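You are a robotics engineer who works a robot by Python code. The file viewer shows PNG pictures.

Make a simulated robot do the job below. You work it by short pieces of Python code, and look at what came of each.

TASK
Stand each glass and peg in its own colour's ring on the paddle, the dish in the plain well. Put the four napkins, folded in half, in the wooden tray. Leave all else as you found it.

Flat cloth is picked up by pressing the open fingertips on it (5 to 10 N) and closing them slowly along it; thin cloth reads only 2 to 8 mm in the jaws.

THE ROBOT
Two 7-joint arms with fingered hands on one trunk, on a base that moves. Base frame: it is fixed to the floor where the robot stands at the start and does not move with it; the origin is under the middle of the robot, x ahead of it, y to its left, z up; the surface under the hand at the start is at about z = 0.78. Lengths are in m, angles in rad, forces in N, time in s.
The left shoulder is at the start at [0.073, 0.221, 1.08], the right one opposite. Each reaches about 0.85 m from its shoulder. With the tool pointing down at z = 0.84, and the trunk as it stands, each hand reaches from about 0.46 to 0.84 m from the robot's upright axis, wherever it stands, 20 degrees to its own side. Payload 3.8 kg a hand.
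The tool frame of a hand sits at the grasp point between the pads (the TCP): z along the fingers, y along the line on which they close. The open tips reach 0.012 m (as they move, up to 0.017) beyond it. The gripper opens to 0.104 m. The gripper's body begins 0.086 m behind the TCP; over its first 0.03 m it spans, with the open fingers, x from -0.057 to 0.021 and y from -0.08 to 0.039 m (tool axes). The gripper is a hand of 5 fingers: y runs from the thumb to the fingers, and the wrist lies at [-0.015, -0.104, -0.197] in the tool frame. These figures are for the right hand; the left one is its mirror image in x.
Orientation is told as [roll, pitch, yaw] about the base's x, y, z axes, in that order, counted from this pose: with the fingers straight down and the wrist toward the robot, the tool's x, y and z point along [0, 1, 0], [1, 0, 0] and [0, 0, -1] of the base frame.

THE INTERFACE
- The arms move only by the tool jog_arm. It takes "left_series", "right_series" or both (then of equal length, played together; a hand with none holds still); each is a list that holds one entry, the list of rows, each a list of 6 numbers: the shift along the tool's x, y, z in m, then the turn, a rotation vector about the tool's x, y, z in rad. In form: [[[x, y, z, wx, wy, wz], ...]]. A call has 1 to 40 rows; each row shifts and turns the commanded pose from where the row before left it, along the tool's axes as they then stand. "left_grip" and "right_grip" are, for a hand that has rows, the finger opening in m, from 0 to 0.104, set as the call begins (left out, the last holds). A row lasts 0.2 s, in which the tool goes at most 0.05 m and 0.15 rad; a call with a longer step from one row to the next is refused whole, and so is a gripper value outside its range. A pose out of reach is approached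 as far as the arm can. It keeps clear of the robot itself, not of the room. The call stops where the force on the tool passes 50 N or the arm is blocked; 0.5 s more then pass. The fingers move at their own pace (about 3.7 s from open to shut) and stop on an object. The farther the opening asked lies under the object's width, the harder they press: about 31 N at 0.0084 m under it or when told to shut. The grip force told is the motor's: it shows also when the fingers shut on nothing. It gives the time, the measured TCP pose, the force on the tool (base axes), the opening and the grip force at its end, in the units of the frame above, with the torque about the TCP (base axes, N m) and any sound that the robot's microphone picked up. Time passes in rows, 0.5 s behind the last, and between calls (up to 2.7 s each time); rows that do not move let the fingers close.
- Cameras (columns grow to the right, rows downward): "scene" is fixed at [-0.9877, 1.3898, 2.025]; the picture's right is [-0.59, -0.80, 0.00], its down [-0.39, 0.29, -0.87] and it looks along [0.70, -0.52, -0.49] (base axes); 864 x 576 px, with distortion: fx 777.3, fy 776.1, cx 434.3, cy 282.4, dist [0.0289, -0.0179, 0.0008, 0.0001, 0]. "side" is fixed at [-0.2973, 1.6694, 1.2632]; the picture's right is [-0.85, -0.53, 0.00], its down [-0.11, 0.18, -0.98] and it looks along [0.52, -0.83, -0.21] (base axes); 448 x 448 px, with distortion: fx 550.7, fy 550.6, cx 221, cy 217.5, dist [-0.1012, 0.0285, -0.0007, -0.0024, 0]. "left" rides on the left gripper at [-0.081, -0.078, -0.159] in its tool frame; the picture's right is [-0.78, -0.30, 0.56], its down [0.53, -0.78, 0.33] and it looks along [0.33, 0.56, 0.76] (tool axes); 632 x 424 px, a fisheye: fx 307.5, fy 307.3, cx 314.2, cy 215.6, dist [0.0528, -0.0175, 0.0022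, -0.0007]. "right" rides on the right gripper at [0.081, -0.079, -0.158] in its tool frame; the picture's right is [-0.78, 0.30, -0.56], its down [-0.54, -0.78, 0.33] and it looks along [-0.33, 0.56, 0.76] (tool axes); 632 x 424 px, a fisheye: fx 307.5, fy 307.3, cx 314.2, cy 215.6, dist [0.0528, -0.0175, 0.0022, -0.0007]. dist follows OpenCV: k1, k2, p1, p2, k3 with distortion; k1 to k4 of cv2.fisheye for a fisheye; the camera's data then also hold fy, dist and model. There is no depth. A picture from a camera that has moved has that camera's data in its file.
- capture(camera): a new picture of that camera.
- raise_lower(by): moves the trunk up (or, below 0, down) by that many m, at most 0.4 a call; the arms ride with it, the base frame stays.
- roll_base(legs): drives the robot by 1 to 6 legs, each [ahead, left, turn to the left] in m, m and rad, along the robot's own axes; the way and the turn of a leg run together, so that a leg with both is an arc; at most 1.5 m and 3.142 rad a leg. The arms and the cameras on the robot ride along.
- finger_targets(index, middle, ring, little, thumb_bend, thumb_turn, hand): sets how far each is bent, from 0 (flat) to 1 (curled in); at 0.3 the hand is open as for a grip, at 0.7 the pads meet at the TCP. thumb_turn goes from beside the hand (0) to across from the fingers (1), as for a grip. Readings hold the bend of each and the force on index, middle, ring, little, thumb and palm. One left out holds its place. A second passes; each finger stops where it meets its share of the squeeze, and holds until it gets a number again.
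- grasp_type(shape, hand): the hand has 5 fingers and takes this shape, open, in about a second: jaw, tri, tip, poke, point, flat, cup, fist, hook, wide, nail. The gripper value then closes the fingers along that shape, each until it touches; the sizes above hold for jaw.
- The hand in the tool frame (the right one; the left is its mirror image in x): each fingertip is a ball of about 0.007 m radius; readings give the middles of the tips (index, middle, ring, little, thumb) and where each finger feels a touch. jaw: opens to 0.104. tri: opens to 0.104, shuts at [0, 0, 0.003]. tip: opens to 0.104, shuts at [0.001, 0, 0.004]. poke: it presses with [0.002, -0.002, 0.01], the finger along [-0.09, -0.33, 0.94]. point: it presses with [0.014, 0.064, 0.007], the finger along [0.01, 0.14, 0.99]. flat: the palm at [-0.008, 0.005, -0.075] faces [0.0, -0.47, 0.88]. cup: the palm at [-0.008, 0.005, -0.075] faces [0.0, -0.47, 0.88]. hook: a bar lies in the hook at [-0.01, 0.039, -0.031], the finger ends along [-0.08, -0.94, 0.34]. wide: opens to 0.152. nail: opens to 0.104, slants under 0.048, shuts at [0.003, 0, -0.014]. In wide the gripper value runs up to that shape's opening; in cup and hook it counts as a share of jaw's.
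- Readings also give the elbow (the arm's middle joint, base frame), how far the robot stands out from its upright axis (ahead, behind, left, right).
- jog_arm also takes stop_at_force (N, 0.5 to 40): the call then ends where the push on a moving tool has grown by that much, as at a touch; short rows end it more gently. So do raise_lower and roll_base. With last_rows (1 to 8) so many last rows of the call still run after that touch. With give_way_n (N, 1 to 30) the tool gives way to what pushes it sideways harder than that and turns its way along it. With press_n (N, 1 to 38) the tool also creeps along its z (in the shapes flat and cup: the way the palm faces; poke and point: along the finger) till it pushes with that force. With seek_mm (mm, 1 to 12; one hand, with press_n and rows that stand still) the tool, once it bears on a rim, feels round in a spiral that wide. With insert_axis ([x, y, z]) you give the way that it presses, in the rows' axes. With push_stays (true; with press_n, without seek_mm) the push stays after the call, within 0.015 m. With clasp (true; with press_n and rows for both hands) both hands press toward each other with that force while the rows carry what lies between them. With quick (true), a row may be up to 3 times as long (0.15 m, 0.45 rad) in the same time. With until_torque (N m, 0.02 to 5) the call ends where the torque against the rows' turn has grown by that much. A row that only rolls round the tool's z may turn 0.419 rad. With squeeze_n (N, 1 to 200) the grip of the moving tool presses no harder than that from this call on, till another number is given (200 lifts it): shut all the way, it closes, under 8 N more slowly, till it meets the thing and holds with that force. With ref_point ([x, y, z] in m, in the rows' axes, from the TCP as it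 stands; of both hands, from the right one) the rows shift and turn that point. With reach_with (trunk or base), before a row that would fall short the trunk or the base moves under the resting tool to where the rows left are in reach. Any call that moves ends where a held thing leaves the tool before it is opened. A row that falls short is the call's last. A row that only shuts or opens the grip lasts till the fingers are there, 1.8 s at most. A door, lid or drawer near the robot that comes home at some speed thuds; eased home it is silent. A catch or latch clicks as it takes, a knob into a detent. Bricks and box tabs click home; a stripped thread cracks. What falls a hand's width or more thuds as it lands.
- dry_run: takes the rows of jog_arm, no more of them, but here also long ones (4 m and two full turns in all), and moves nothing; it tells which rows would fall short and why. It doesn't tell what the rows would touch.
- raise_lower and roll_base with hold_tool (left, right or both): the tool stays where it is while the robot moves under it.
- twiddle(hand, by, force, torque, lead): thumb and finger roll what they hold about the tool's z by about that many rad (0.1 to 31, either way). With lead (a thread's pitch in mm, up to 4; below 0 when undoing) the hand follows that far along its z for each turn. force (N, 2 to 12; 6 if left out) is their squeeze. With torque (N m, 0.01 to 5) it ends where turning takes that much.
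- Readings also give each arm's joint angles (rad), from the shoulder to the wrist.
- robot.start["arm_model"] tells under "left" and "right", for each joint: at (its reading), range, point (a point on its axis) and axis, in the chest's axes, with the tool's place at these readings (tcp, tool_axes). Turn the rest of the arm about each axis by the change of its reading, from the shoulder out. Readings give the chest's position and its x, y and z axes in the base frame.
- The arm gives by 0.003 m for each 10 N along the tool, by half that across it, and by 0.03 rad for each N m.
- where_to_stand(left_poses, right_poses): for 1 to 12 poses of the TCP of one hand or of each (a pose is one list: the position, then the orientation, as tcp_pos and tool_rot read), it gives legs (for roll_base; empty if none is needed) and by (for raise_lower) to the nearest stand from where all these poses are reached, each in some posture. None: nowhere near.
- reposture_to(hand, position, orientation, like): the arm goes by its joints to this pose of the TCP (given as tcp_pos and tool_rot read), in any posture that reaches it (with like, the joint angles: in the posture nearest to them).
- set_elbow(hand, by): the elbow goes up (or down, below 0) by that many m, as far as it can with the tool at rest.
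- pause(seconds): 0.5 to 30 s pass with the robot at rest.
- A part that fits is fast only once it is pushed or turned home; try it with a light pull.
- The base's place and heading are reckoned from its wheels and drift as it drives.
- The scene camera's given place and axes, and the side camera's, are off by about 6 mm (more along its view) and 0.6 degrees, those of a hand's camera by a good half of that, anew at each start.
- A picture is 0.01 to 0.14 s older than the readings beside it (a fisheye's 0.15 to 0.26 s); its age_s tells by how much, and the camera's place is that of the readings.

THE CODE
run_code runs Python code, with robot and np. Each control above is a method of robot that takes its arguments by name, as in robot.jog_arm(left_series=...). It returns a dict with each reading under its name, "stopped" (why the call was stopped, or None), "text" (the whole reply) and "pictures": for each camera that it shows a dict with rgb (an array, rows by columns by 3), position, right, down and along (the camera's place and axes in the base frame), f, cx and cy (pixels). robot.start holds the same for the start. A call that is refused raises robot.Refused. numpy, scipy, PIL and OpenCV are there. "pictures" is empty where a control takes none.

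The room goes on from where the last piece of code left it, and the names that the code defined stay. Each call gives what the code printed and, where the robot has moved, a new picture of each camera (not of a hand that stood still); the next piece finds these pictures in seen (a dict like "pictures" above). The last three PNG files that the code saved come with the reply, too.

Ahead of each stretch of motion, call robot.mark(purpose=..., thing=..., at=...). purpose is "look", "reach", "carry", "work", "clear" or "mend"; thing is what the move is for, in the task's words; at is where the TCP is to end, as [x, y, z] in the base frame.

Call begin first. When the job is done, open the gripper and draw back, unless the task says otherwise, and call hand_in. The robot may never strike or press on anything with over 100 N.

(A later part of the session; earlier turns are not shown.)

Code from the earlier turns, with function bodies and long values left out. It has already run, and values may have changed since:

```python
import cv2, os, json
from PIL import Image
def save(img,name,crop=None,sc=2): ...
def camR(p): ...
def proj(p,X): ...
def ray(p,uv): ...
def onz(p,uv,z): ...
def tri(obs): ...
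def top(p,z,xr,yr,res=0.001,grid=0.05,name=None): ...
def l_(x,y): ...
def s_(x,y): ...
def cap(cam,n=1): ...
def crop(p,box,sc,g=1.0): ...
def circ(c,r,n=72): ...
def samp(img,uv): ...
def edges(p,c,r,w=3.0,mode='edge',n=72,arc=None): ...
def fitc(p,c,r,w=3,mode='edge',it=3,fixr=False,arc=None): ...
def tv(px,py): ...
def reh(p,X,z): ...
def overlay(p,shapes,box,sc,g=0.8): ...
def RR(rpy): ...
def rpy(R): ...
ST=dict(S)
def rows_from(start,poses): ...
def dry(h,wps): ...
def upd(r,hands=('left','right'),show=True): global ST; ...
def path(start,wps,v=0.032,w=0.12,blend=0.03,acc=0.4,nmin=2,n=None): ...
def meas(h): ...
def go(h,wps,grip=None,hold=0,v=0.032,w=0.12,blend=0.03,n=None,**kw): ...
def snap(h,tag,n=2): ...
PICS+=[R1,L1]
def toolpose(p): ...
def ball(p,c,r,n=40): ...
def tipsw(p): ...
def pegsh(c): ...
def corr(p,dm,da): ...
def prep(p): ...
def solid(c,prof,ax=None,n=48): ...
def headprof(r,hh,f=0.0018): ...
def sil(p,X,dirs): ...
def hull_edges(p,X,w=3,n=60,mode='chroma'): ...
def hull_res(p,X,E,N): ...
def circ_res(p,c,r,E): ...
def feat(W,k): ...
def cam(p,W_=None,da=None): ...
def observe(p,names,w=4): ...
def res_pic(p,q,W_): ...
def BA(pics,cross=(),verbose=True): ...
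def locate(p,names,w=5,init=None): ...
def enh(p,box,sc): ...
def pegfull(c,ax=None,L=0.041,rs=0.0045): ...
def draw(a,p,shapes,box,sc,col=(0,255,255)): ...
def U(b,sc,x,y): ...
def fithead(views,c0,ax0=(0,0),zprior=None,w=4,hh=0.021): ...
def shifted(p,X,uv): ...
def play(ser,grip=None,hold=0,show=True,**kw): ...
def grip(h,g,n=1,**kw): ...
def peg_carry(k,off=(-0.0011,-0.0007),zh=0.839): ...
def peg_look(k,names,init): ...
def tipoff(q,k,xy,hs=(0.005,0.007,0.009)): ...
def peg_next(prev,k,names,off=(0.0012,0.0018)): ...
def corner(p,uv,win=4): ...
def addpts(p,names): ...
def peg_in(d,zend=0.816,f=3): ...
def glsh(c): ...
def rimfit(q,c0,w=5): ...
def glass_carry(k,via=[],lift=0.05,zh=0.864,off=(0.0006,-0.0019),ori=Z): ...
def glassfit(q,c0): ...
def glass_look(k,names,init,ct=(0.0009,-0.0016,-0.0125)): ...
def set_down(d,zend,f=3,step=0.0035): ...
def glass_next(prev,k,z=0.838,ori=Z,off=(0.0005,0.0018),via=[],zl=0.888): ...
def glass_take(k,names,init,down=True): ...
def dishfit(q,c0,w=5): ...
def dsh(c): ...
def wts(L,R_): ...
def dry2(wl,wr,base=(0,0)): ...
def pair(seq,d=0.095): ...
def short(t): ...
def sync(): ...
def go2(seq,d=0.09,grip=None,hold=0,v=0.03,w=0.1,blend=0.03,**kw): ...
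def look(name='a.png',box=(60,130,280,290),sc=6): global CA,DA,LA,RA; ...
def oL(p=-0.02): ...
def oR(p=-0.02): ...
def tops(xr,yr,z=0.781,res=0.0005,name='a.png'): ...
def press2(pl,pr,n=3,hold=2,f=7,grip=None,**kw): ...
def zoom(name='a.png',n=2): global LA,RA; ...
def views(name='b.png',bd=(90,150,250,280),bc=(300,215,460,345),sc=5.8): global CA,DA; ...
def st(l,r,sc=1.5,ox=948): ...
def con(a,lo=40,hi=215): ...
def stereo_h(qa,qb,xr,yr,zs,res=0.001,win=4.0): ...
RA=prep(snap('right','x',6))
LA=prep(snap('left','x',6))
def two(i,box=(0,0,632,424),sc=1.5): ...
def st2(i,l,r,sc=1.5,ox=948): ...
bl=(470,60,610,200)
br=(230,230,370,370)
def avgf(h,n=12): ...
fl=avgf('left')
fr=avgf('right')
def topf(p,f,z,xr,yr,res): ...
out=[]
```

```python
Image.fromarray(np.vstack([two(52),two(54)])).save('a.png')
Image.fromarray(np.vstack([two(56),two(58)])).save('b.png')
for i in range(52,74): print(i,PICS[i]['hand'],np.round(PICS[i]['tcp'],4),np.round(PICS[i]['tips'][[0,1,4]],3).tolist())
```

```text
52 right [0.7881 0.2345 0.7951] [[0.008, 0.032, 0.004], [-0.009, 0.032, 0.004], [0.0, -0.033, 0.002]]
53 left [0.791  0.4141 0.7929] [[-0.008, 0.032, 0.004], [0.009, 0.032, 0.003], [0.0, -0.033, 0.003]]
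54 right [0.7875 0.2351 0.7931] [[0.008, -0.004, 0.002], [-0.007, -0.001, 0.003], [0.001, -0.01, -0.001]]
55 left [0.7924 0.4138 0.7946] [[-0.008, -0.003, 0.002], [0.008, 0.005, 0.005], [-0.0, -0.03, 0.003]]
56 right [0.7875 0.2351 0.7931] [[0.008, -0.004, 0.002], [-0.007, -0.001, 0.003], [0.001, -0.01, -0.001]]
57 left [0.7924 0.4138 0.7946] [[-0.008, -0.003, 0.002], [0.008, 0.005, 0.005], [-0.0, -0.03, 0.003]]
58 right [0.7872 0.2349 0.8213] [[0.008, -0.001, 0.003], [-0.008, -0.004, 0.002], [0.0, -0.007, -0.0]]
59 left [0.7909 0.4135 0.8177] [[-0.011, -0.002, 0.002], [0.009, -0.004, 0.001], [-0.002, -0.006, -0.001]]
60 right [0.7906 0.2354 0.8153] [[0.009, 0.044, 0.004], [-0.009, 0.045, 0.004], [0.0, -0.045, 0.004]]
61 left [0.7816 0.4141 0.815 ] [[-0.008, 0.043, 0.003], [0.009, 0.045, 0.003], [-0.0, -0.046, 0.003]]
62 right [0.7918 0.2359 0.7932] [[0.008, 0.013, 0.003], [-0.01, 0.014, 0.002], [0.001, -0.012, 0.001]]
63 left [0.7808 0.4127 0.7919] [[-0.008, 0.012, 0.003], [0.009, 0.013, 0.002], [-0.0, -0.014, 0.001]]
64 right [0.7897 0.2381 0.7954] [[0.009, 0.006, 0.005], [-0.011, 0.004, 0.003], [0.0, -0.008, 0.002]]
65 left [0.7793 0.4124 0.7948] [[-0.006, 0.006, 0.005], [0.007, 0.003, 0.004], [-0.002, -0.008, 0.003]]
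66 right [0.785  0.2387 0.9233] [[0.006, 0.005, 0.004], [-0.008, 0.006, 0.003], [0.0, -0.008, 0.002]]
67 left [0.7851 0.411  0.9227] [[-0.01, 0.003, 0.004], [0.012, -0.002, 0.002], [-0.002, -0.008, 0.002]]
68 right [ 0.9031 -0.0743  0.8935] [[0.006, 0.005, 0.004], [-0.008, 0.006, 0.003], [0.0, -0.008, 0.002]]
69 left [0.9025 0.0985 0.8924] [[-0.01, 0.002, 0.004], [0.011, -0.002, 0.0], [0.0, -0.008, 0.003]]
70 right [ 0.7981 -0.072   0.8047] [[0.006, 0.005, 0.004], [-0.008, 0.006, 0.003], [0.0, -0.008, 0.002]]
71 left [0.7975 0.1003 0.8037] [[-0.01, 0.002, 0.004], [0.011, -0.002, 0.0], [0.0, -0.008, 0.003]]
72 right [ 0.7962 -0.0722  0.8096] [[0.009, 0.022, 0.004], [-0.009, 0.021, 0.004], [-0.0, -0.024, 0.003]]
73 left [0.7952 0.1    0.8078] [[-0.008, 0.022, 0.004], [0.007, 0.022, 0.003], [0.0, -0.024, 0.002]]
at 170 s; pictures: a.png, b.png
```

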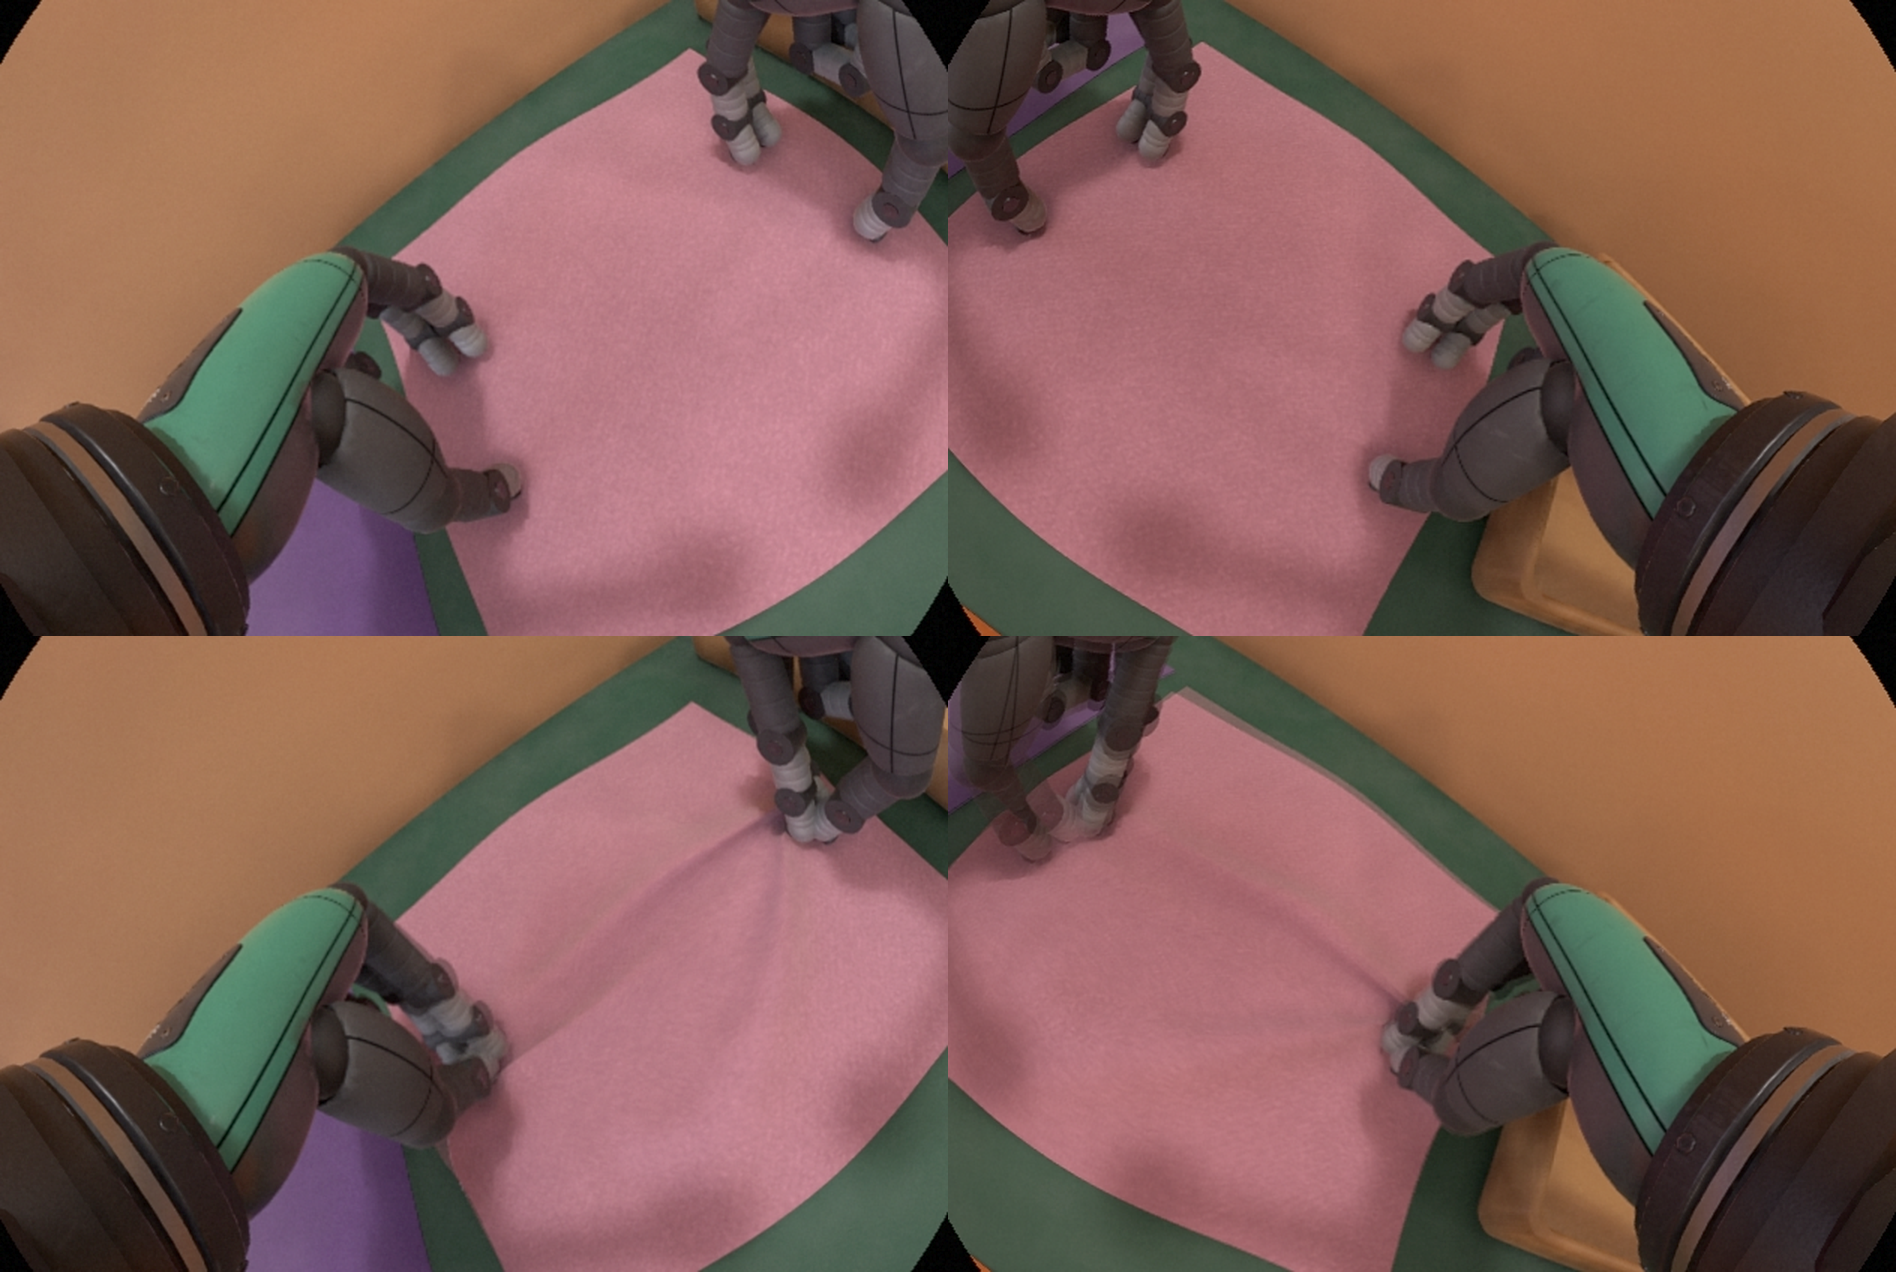

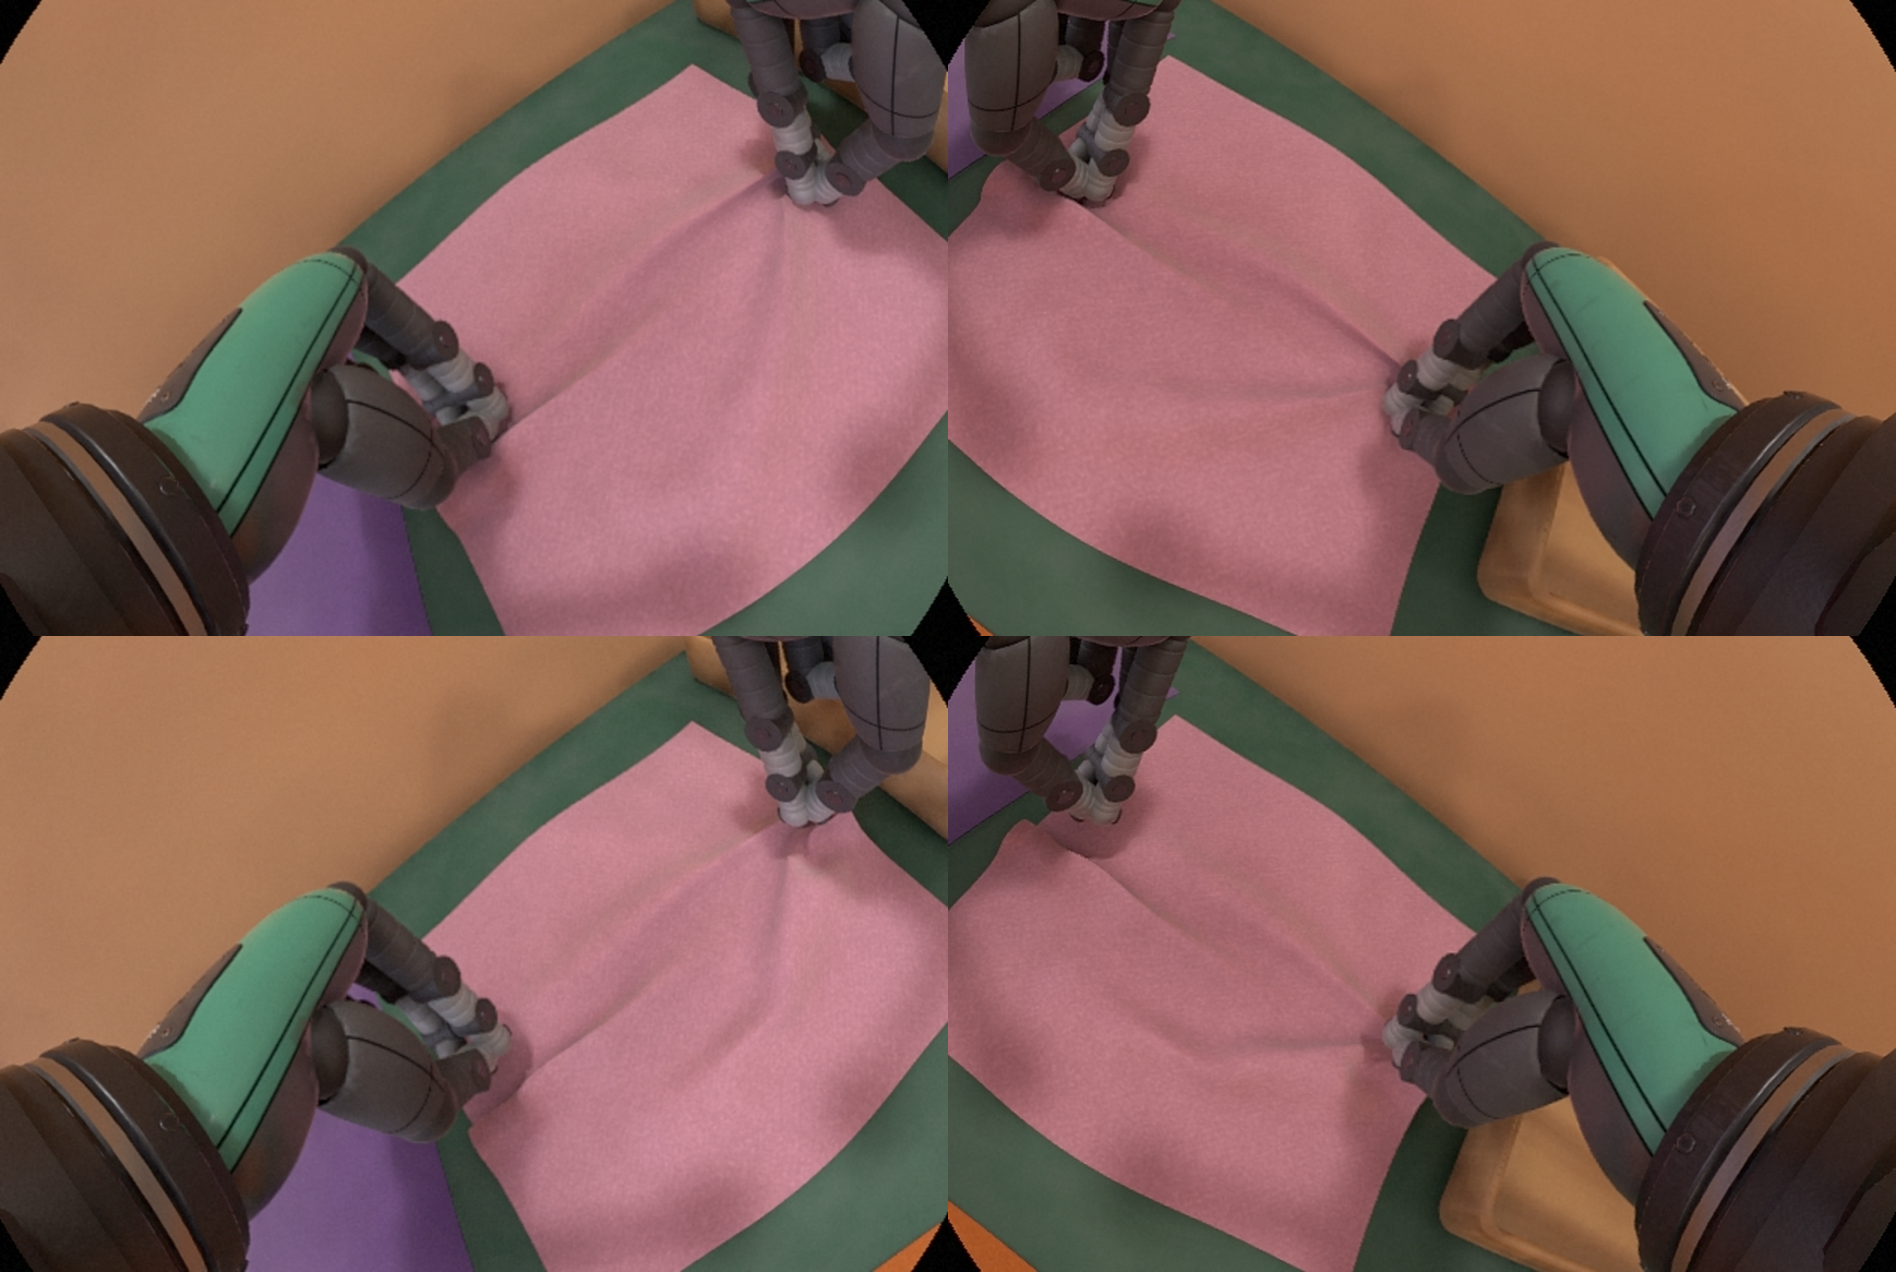

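```python
def sz(l,r):
    return tri([(cam(LA),(np.array(l)+.5)/11-.5+[500,100]),(cam(RA),(np.array(r)-[880,0]+.5)/11-.5+[225,265])])
for n_,l,r in (('r1 tip',(462,248),(1605,540)),('r1 crest',(470,295),(1560,512)),('A',(400,455),(1405,455)),('B',(620,440),(1335,625)),('B2',(620,440),(1405,620)),('piece',(714,712),(1208,797))):
    q_=sz(l,r);print(n_,np.round(q_[0],4),q_[1])
bl=(300,260,400,350);br=(55,110,155,200)
Image.fromarray(np.hstack([crop({'rgb':fl.astype(np.uint8)},bl,9,0.6),crop({'rgb':fr.astype(np.uint8)},br,9,0.6)])).save('a.png')
def enh(f,box,sc):
    a=crop({'rgb':f.astype(np.uint8)},box,sc).astype(float).mean(-1);lo,hi=np.percentile(a,(8,99.5));return np.clip((a-lo)/(hi-lo)*255,0,255).astype(np.uint8)
Image.fromarray(np.hstack([enh(fl,(510,110,580,190),13),enh(fr,(228,270,298,350),13)])).save('b.png')
```

```text
r1 tip [ 0.8077 -0.1167  0.7873] [array([-0.2, -0.2]), array([-0.1,  0.2])]
r1 crest [ 0.8005 -0.1062  0.8002] [array([-1.2, -1.2]), array([-1. ,  1.2])]
A [ 0.7992 -0.0953  0.7916] [array([-1.2, -1.3]), array([-1.1,  1.3])]
B [ 0.7692 -0.0804  0.8403] [array([-0.4, -0.4]), array([-0.3,  0.4])]
B2 [ 0.7767 -0.0907  0.8228] [array([-1.8, -2. ]), array([-1.7,  1.9])]
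piece [ 0.7705 -0.1027  0.7748] [array([-1. , -1.1]), array([-0.9,  1.1])]
at 170 s; pictures: a.png, b.png
```

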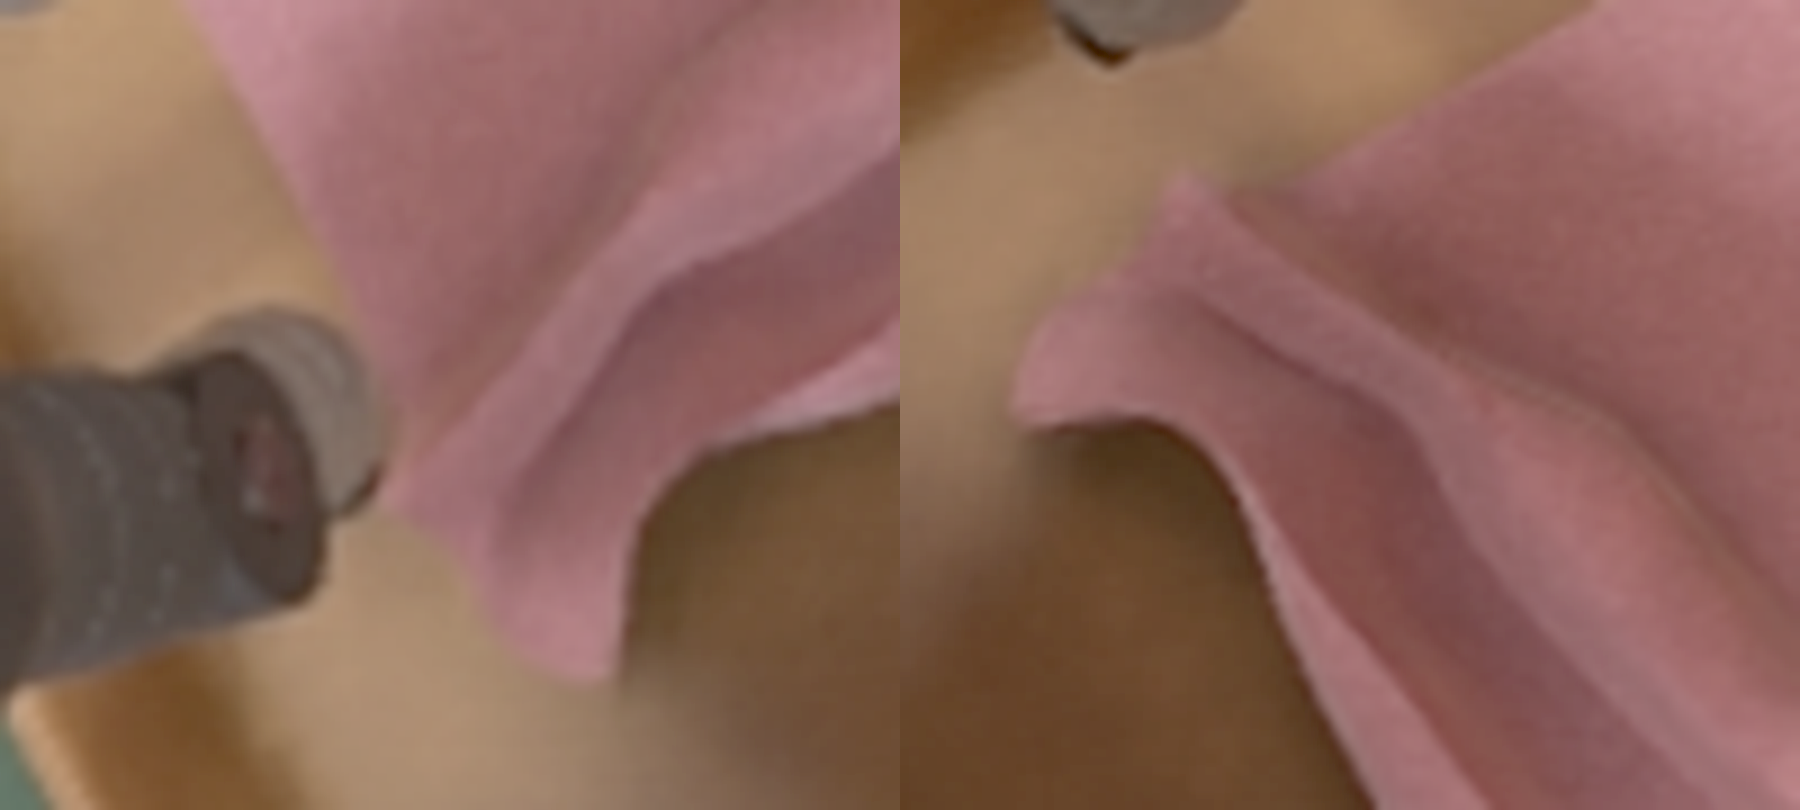

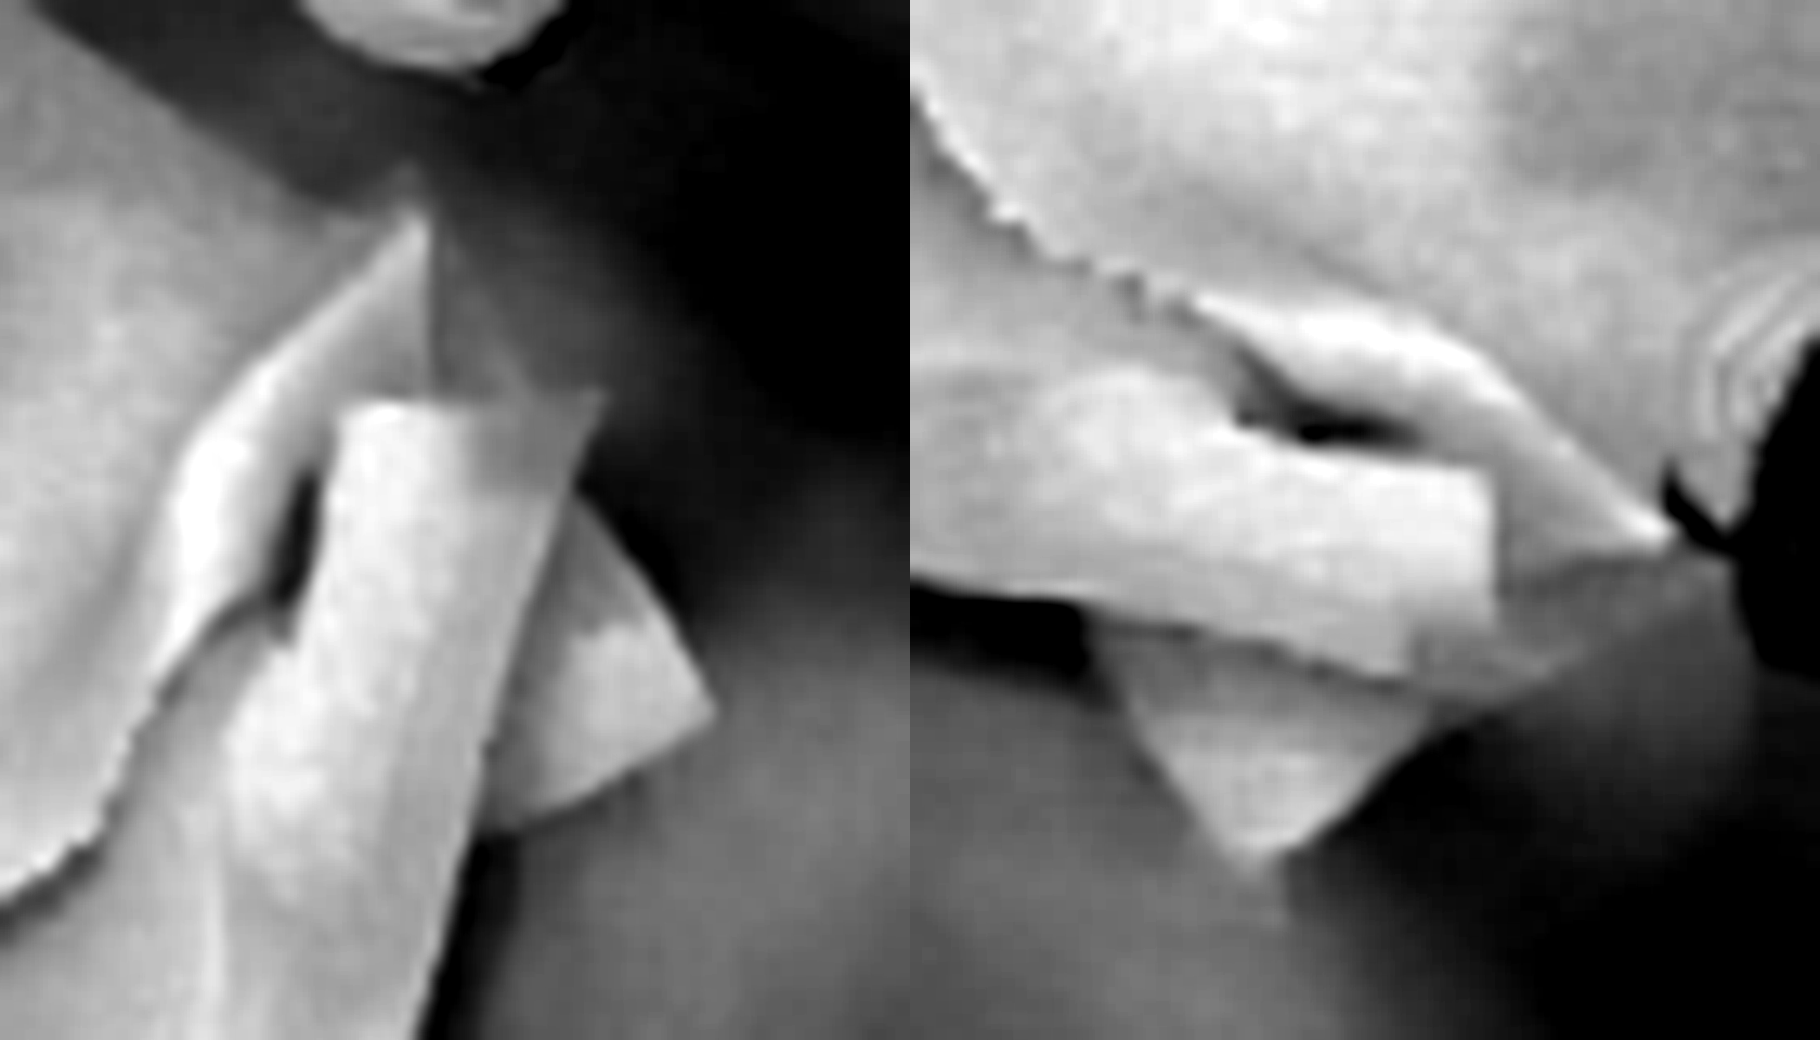

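```python
seq=[(0.74,0.12,0.925,-0.02),(0.57,0.31,0.92,-0.015),(0.495,0.334,0.86,-0.015)]
wl,wr=pair(seq,0.086)
dry2(wl,wr,None)
wl2,wr2=pair(seq+[(0.495,0.334,0.795,-0.015),(0.495,0.334,0.93,-0.015)],0.086)
dry2(wl2,wr2,None)
print({k:ST[k] for k in ST if 'elbow' in k or 'chest' in k or 'trunk' in k})
```

```text
{'left_elbow': [0.4488, 0.334, 0.9909], 'right_elbow': [0.4089, -0.2671, 1.067], 'trunk travel left (down, up)': [-0.166, 0.291], 'chest position': [0.1299, 0.1208, 1.0892], 'chest axes': [[0.9756, -0.0048, -0.2197], [0.005, 1.0, 0.0001], [0.2197, -0.0012, 0.9756]]}
at 170 s; pictures: scene, side
```

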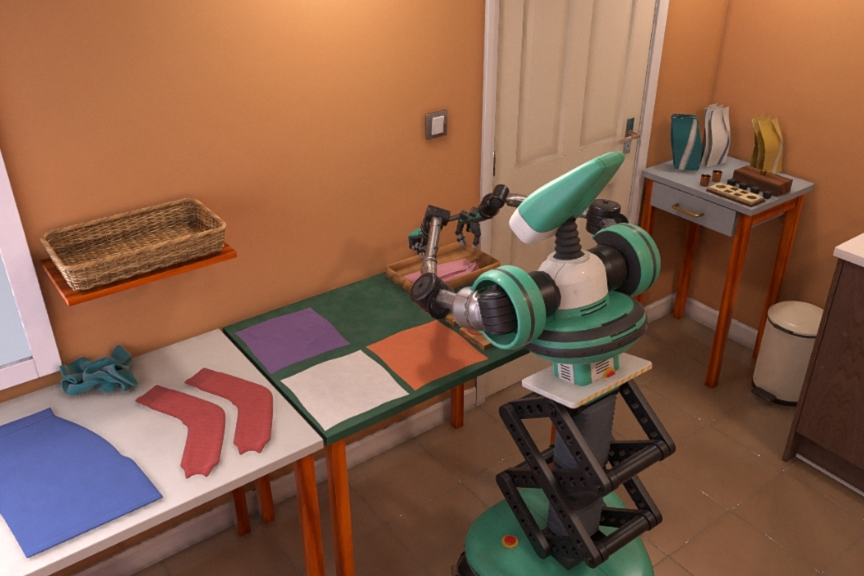

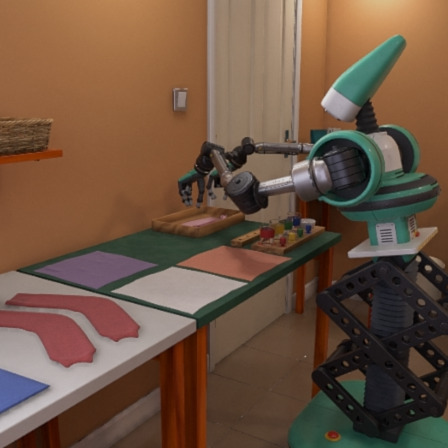

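```python
print(dry2(wl,wr,None));print(dry2(wl2,wr2,None))
```

```text
every row is in reach
every row is in reach
at 170 s; pictures: scene, side
```

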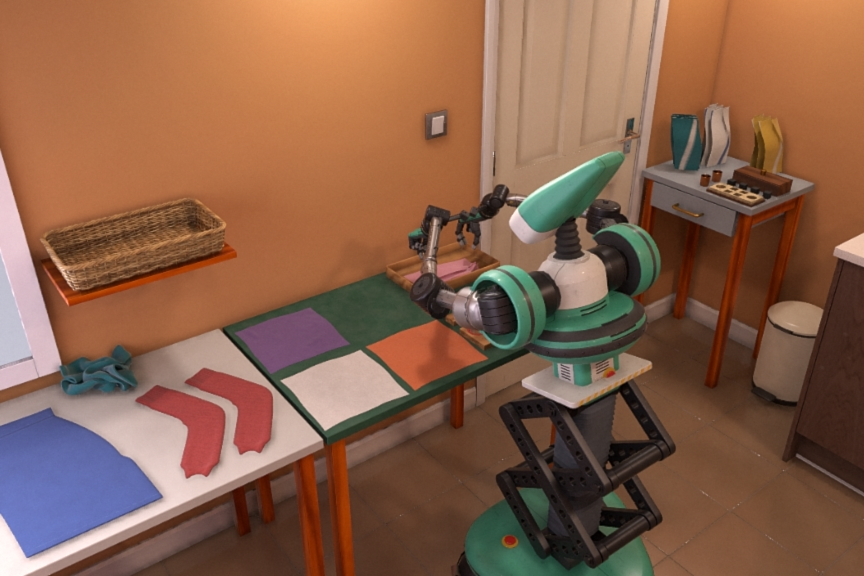

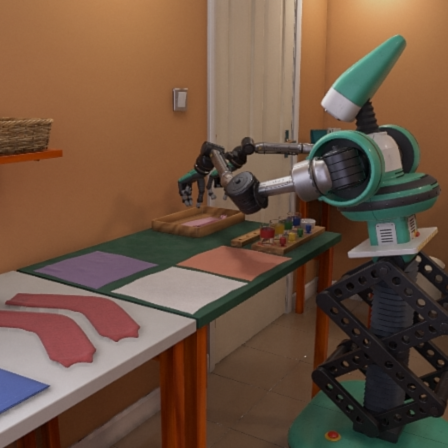

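```python
robot.mark(purpose='reach',thing='orange napkin',at=[0.495,0.334,0.795])
seq=[(0.74,0.12,0.925,-0.02),(0.56,0.315,0.925,-0.015),(0.495,0.334,0.875,-0.015)]
r=go2(seq,0.086,grip=0.072,v=0.04,blend=0.05)
print(ST['left_elbow'],ST['right_elbow'])
look(); tops((0.34,0.66),(0.14,0.49),0.781,0.0004,'b.png')
```

```text
left t 174.6 pos [0.4949, 0.42, 0.8737] rot [0.003, -0.014, -0.202] F [0.2, -0.4, 0.3] T [0.05, 0.04, 0.02] w 0.0734 gf 0.0 ff [0.0, 0.0, 0.0, 0.1, 0.0, 0.0]
right t 174.6 pos [0.4954, 0.2484, 0.8735] rot [0.0, -0.016, 0.197] F [-0.3, 0.7, 0.2] T [-0.09, -0.02, -0.05] w 0.0728 gf 0.0 ff [0.0, 0.0, 0.0, 0.0, 0.1, 0.0]
   err mm [-0.1 -0.  -1.3] rot [ 0.003  0.    -0.002]
   err mm [ 0.4  0.4 -1.5] rot [ 0.    -0.001 -0.003]
[0.1269, 0.5887, 0.927] [0.4609, -0.109, 1.077]
at 175 s; pictures: scene, right, left, side, a.png, b.png
```

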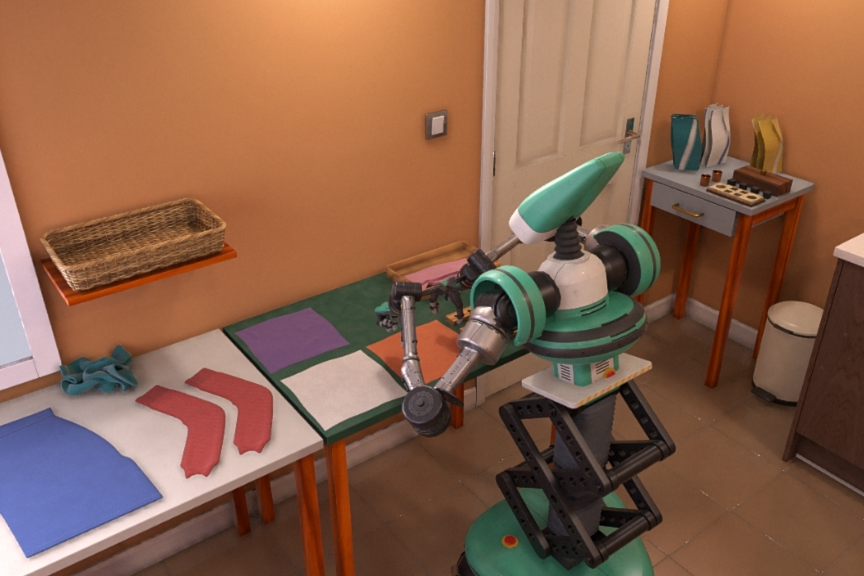

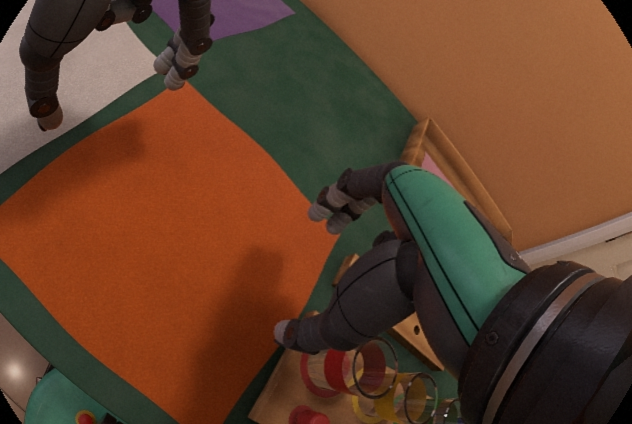

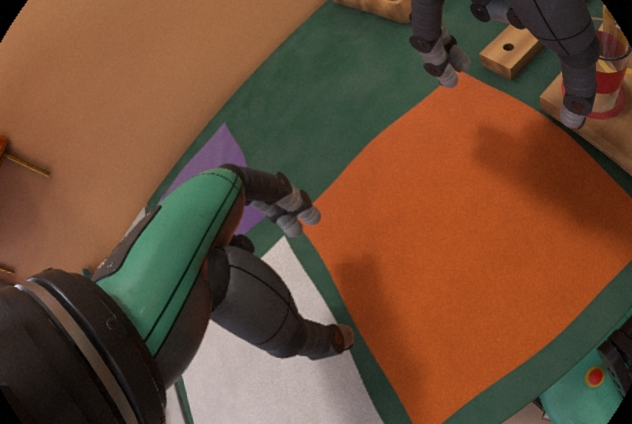

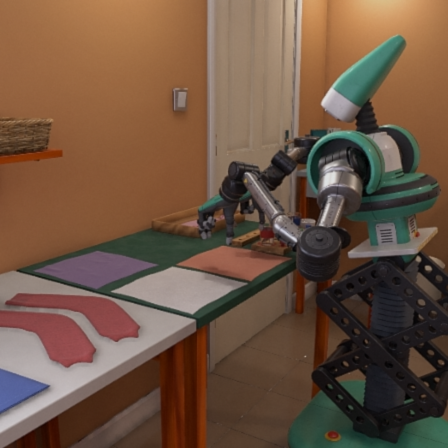

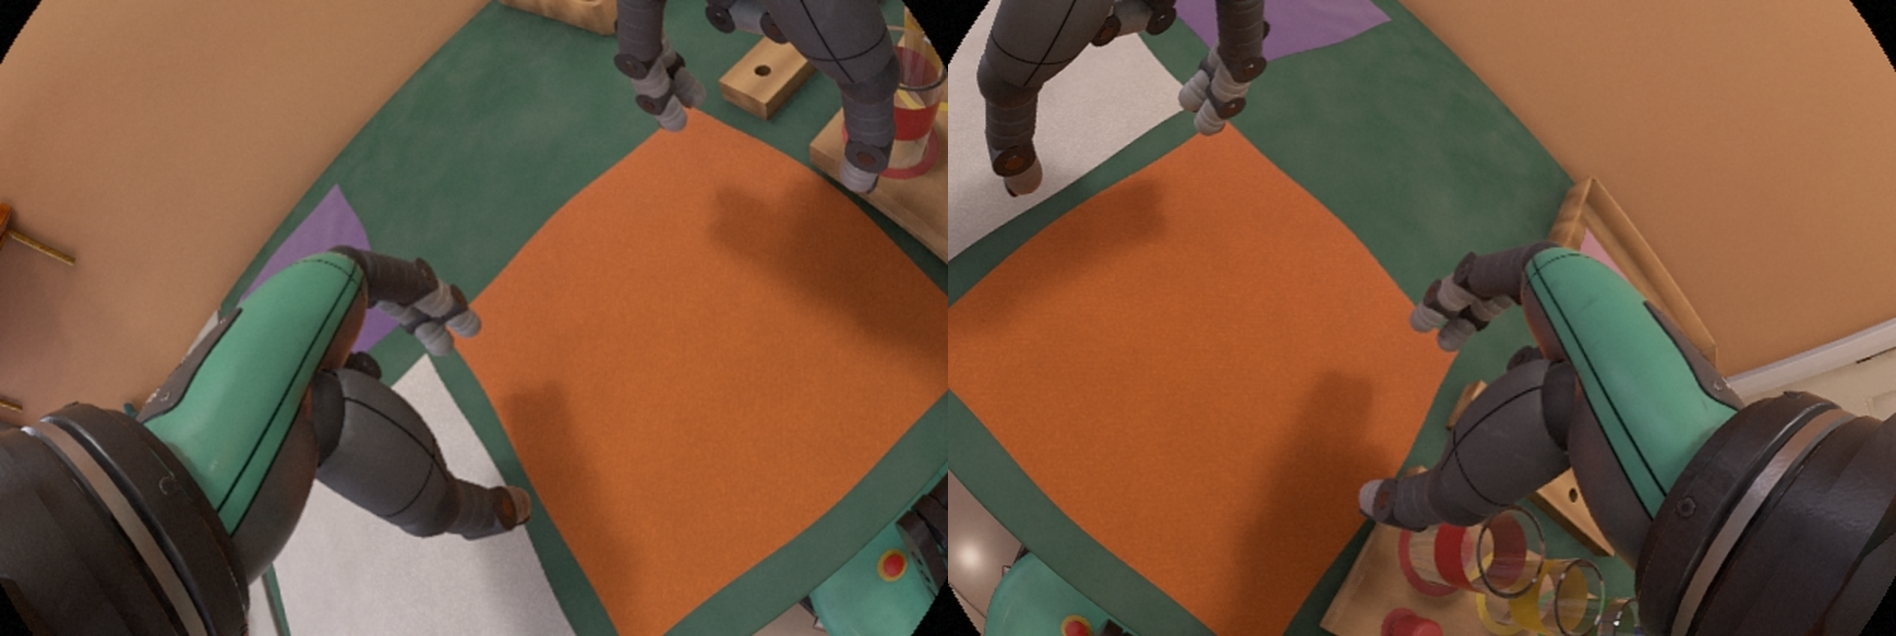

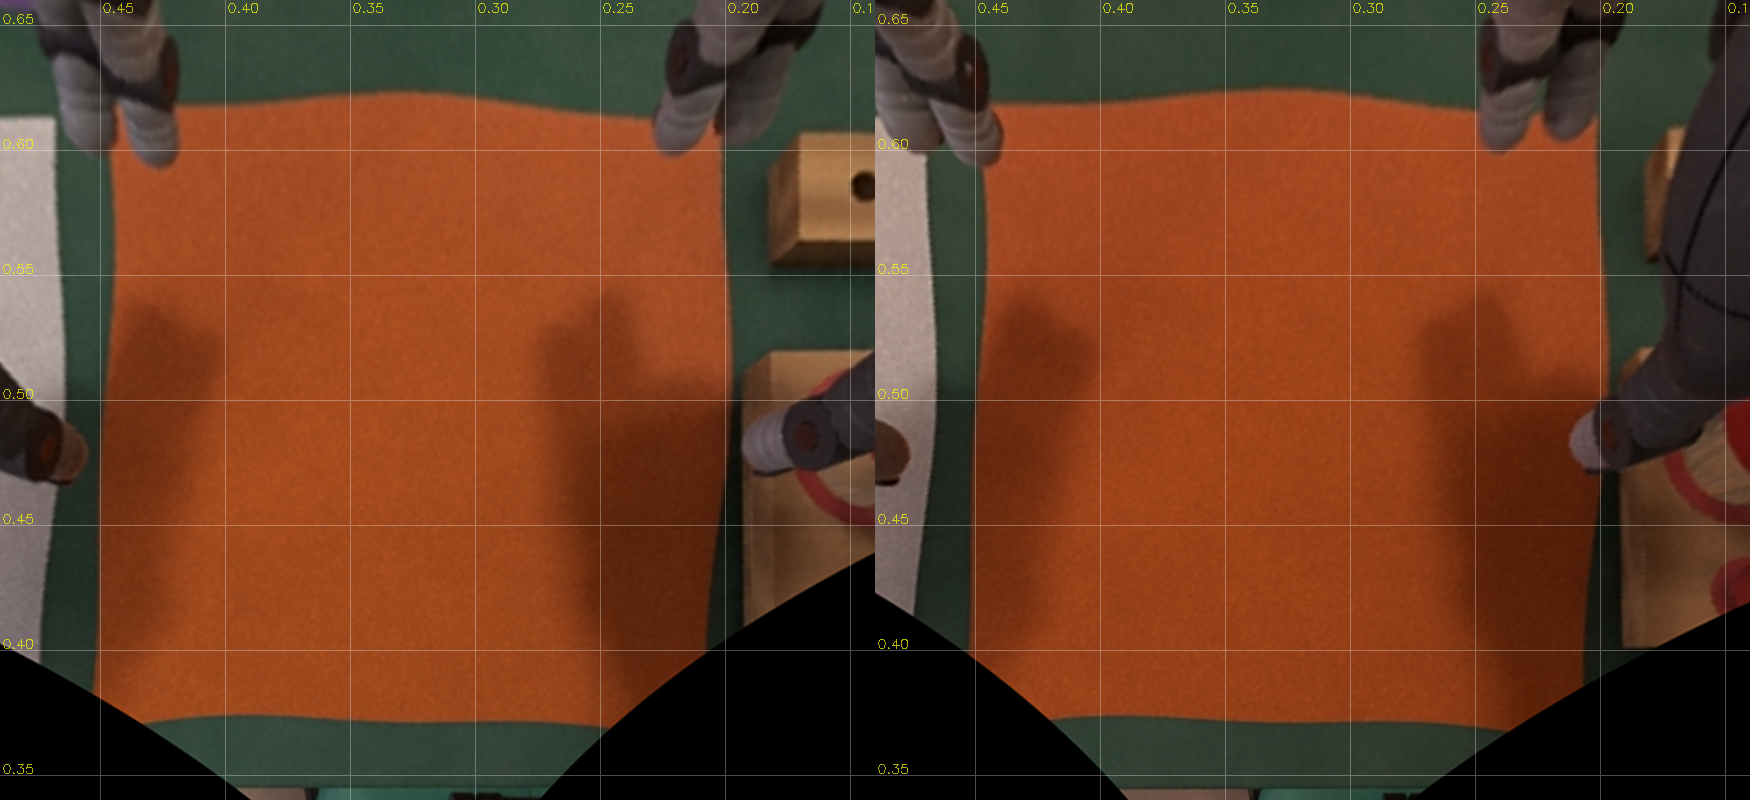

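```python
wl=[([0.495,0.419,0.797],oL(-0.015))];wr=[([0.4915,0.247,0.797],oR(-0.012))]
r=go2((wl,wr),v=0.022)
if not r.get('stopped'):
    robot.mark(purpose='work',thing='orange napkin',at=[0.493,0.333,0.793])
    r=play({'left':[],'right':[]},hold=5,press_n=6,push_stays=True)
    look()
```

```text
left t 176.7 pos [0.4945, 0.4189, 0.796] rot [0.003, -0.014, -0.202] F [-0.4, -0.7, -0.1] T [0.09, -0.07, 0.07] w 0.0734 gf 0.1 ff [0.0, 0.0, 0.0, 0.1, 0.1, 0.0]
right t 176.7 pos [0.492, 0.2477, 0.7954] rot [0.0, -0.016, 0.197] F [0.6, 0.8, -0.2] T [-0.11, 0.07, -0.03] w 0.0728 gf 0.1 ff [0.0, 0.1, 0.1, 0.0, 0.0, 0.0]
   err mm [-0.5 -0.1 -1. ] rot [ 0.003  0.    -0.002]
   err mm [ 0.5  0.7 -1.6] rot [ 0.001 -0.004 -0.003]
left t 178.2 pos [0.4943, 0.4186, 0.793] rot [0.0, -0.016, -0.2] F [-0.1, 0.1, 6.0] T [0.13, 0.03, 0.07] w 0.0734 gf 0.0 ff [0.0, 0.1, 0.0, 0.0, 0.0, 0.0]
right t 178.2 pos [0.4915, 0.2471, 0.7933] rot [0.0, -0.016, 0.197] F [-0.2, 0.1, 5.4] T [-0.16, 0.12, -0.03] w 0.0713 gf 0.1 ff [0.0, 0.0, 0.1, 0.0, 0.0, 0.0]
   err mm [-0.8 -0.4  1.8] rot [-0.    -0.001 -0.   ]
   err mm [-0.1  0.1  1.8] rot [ 0.001 -0.004 -0.003]
at 178 s; pictures: scene, right, left, side, a.png
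```

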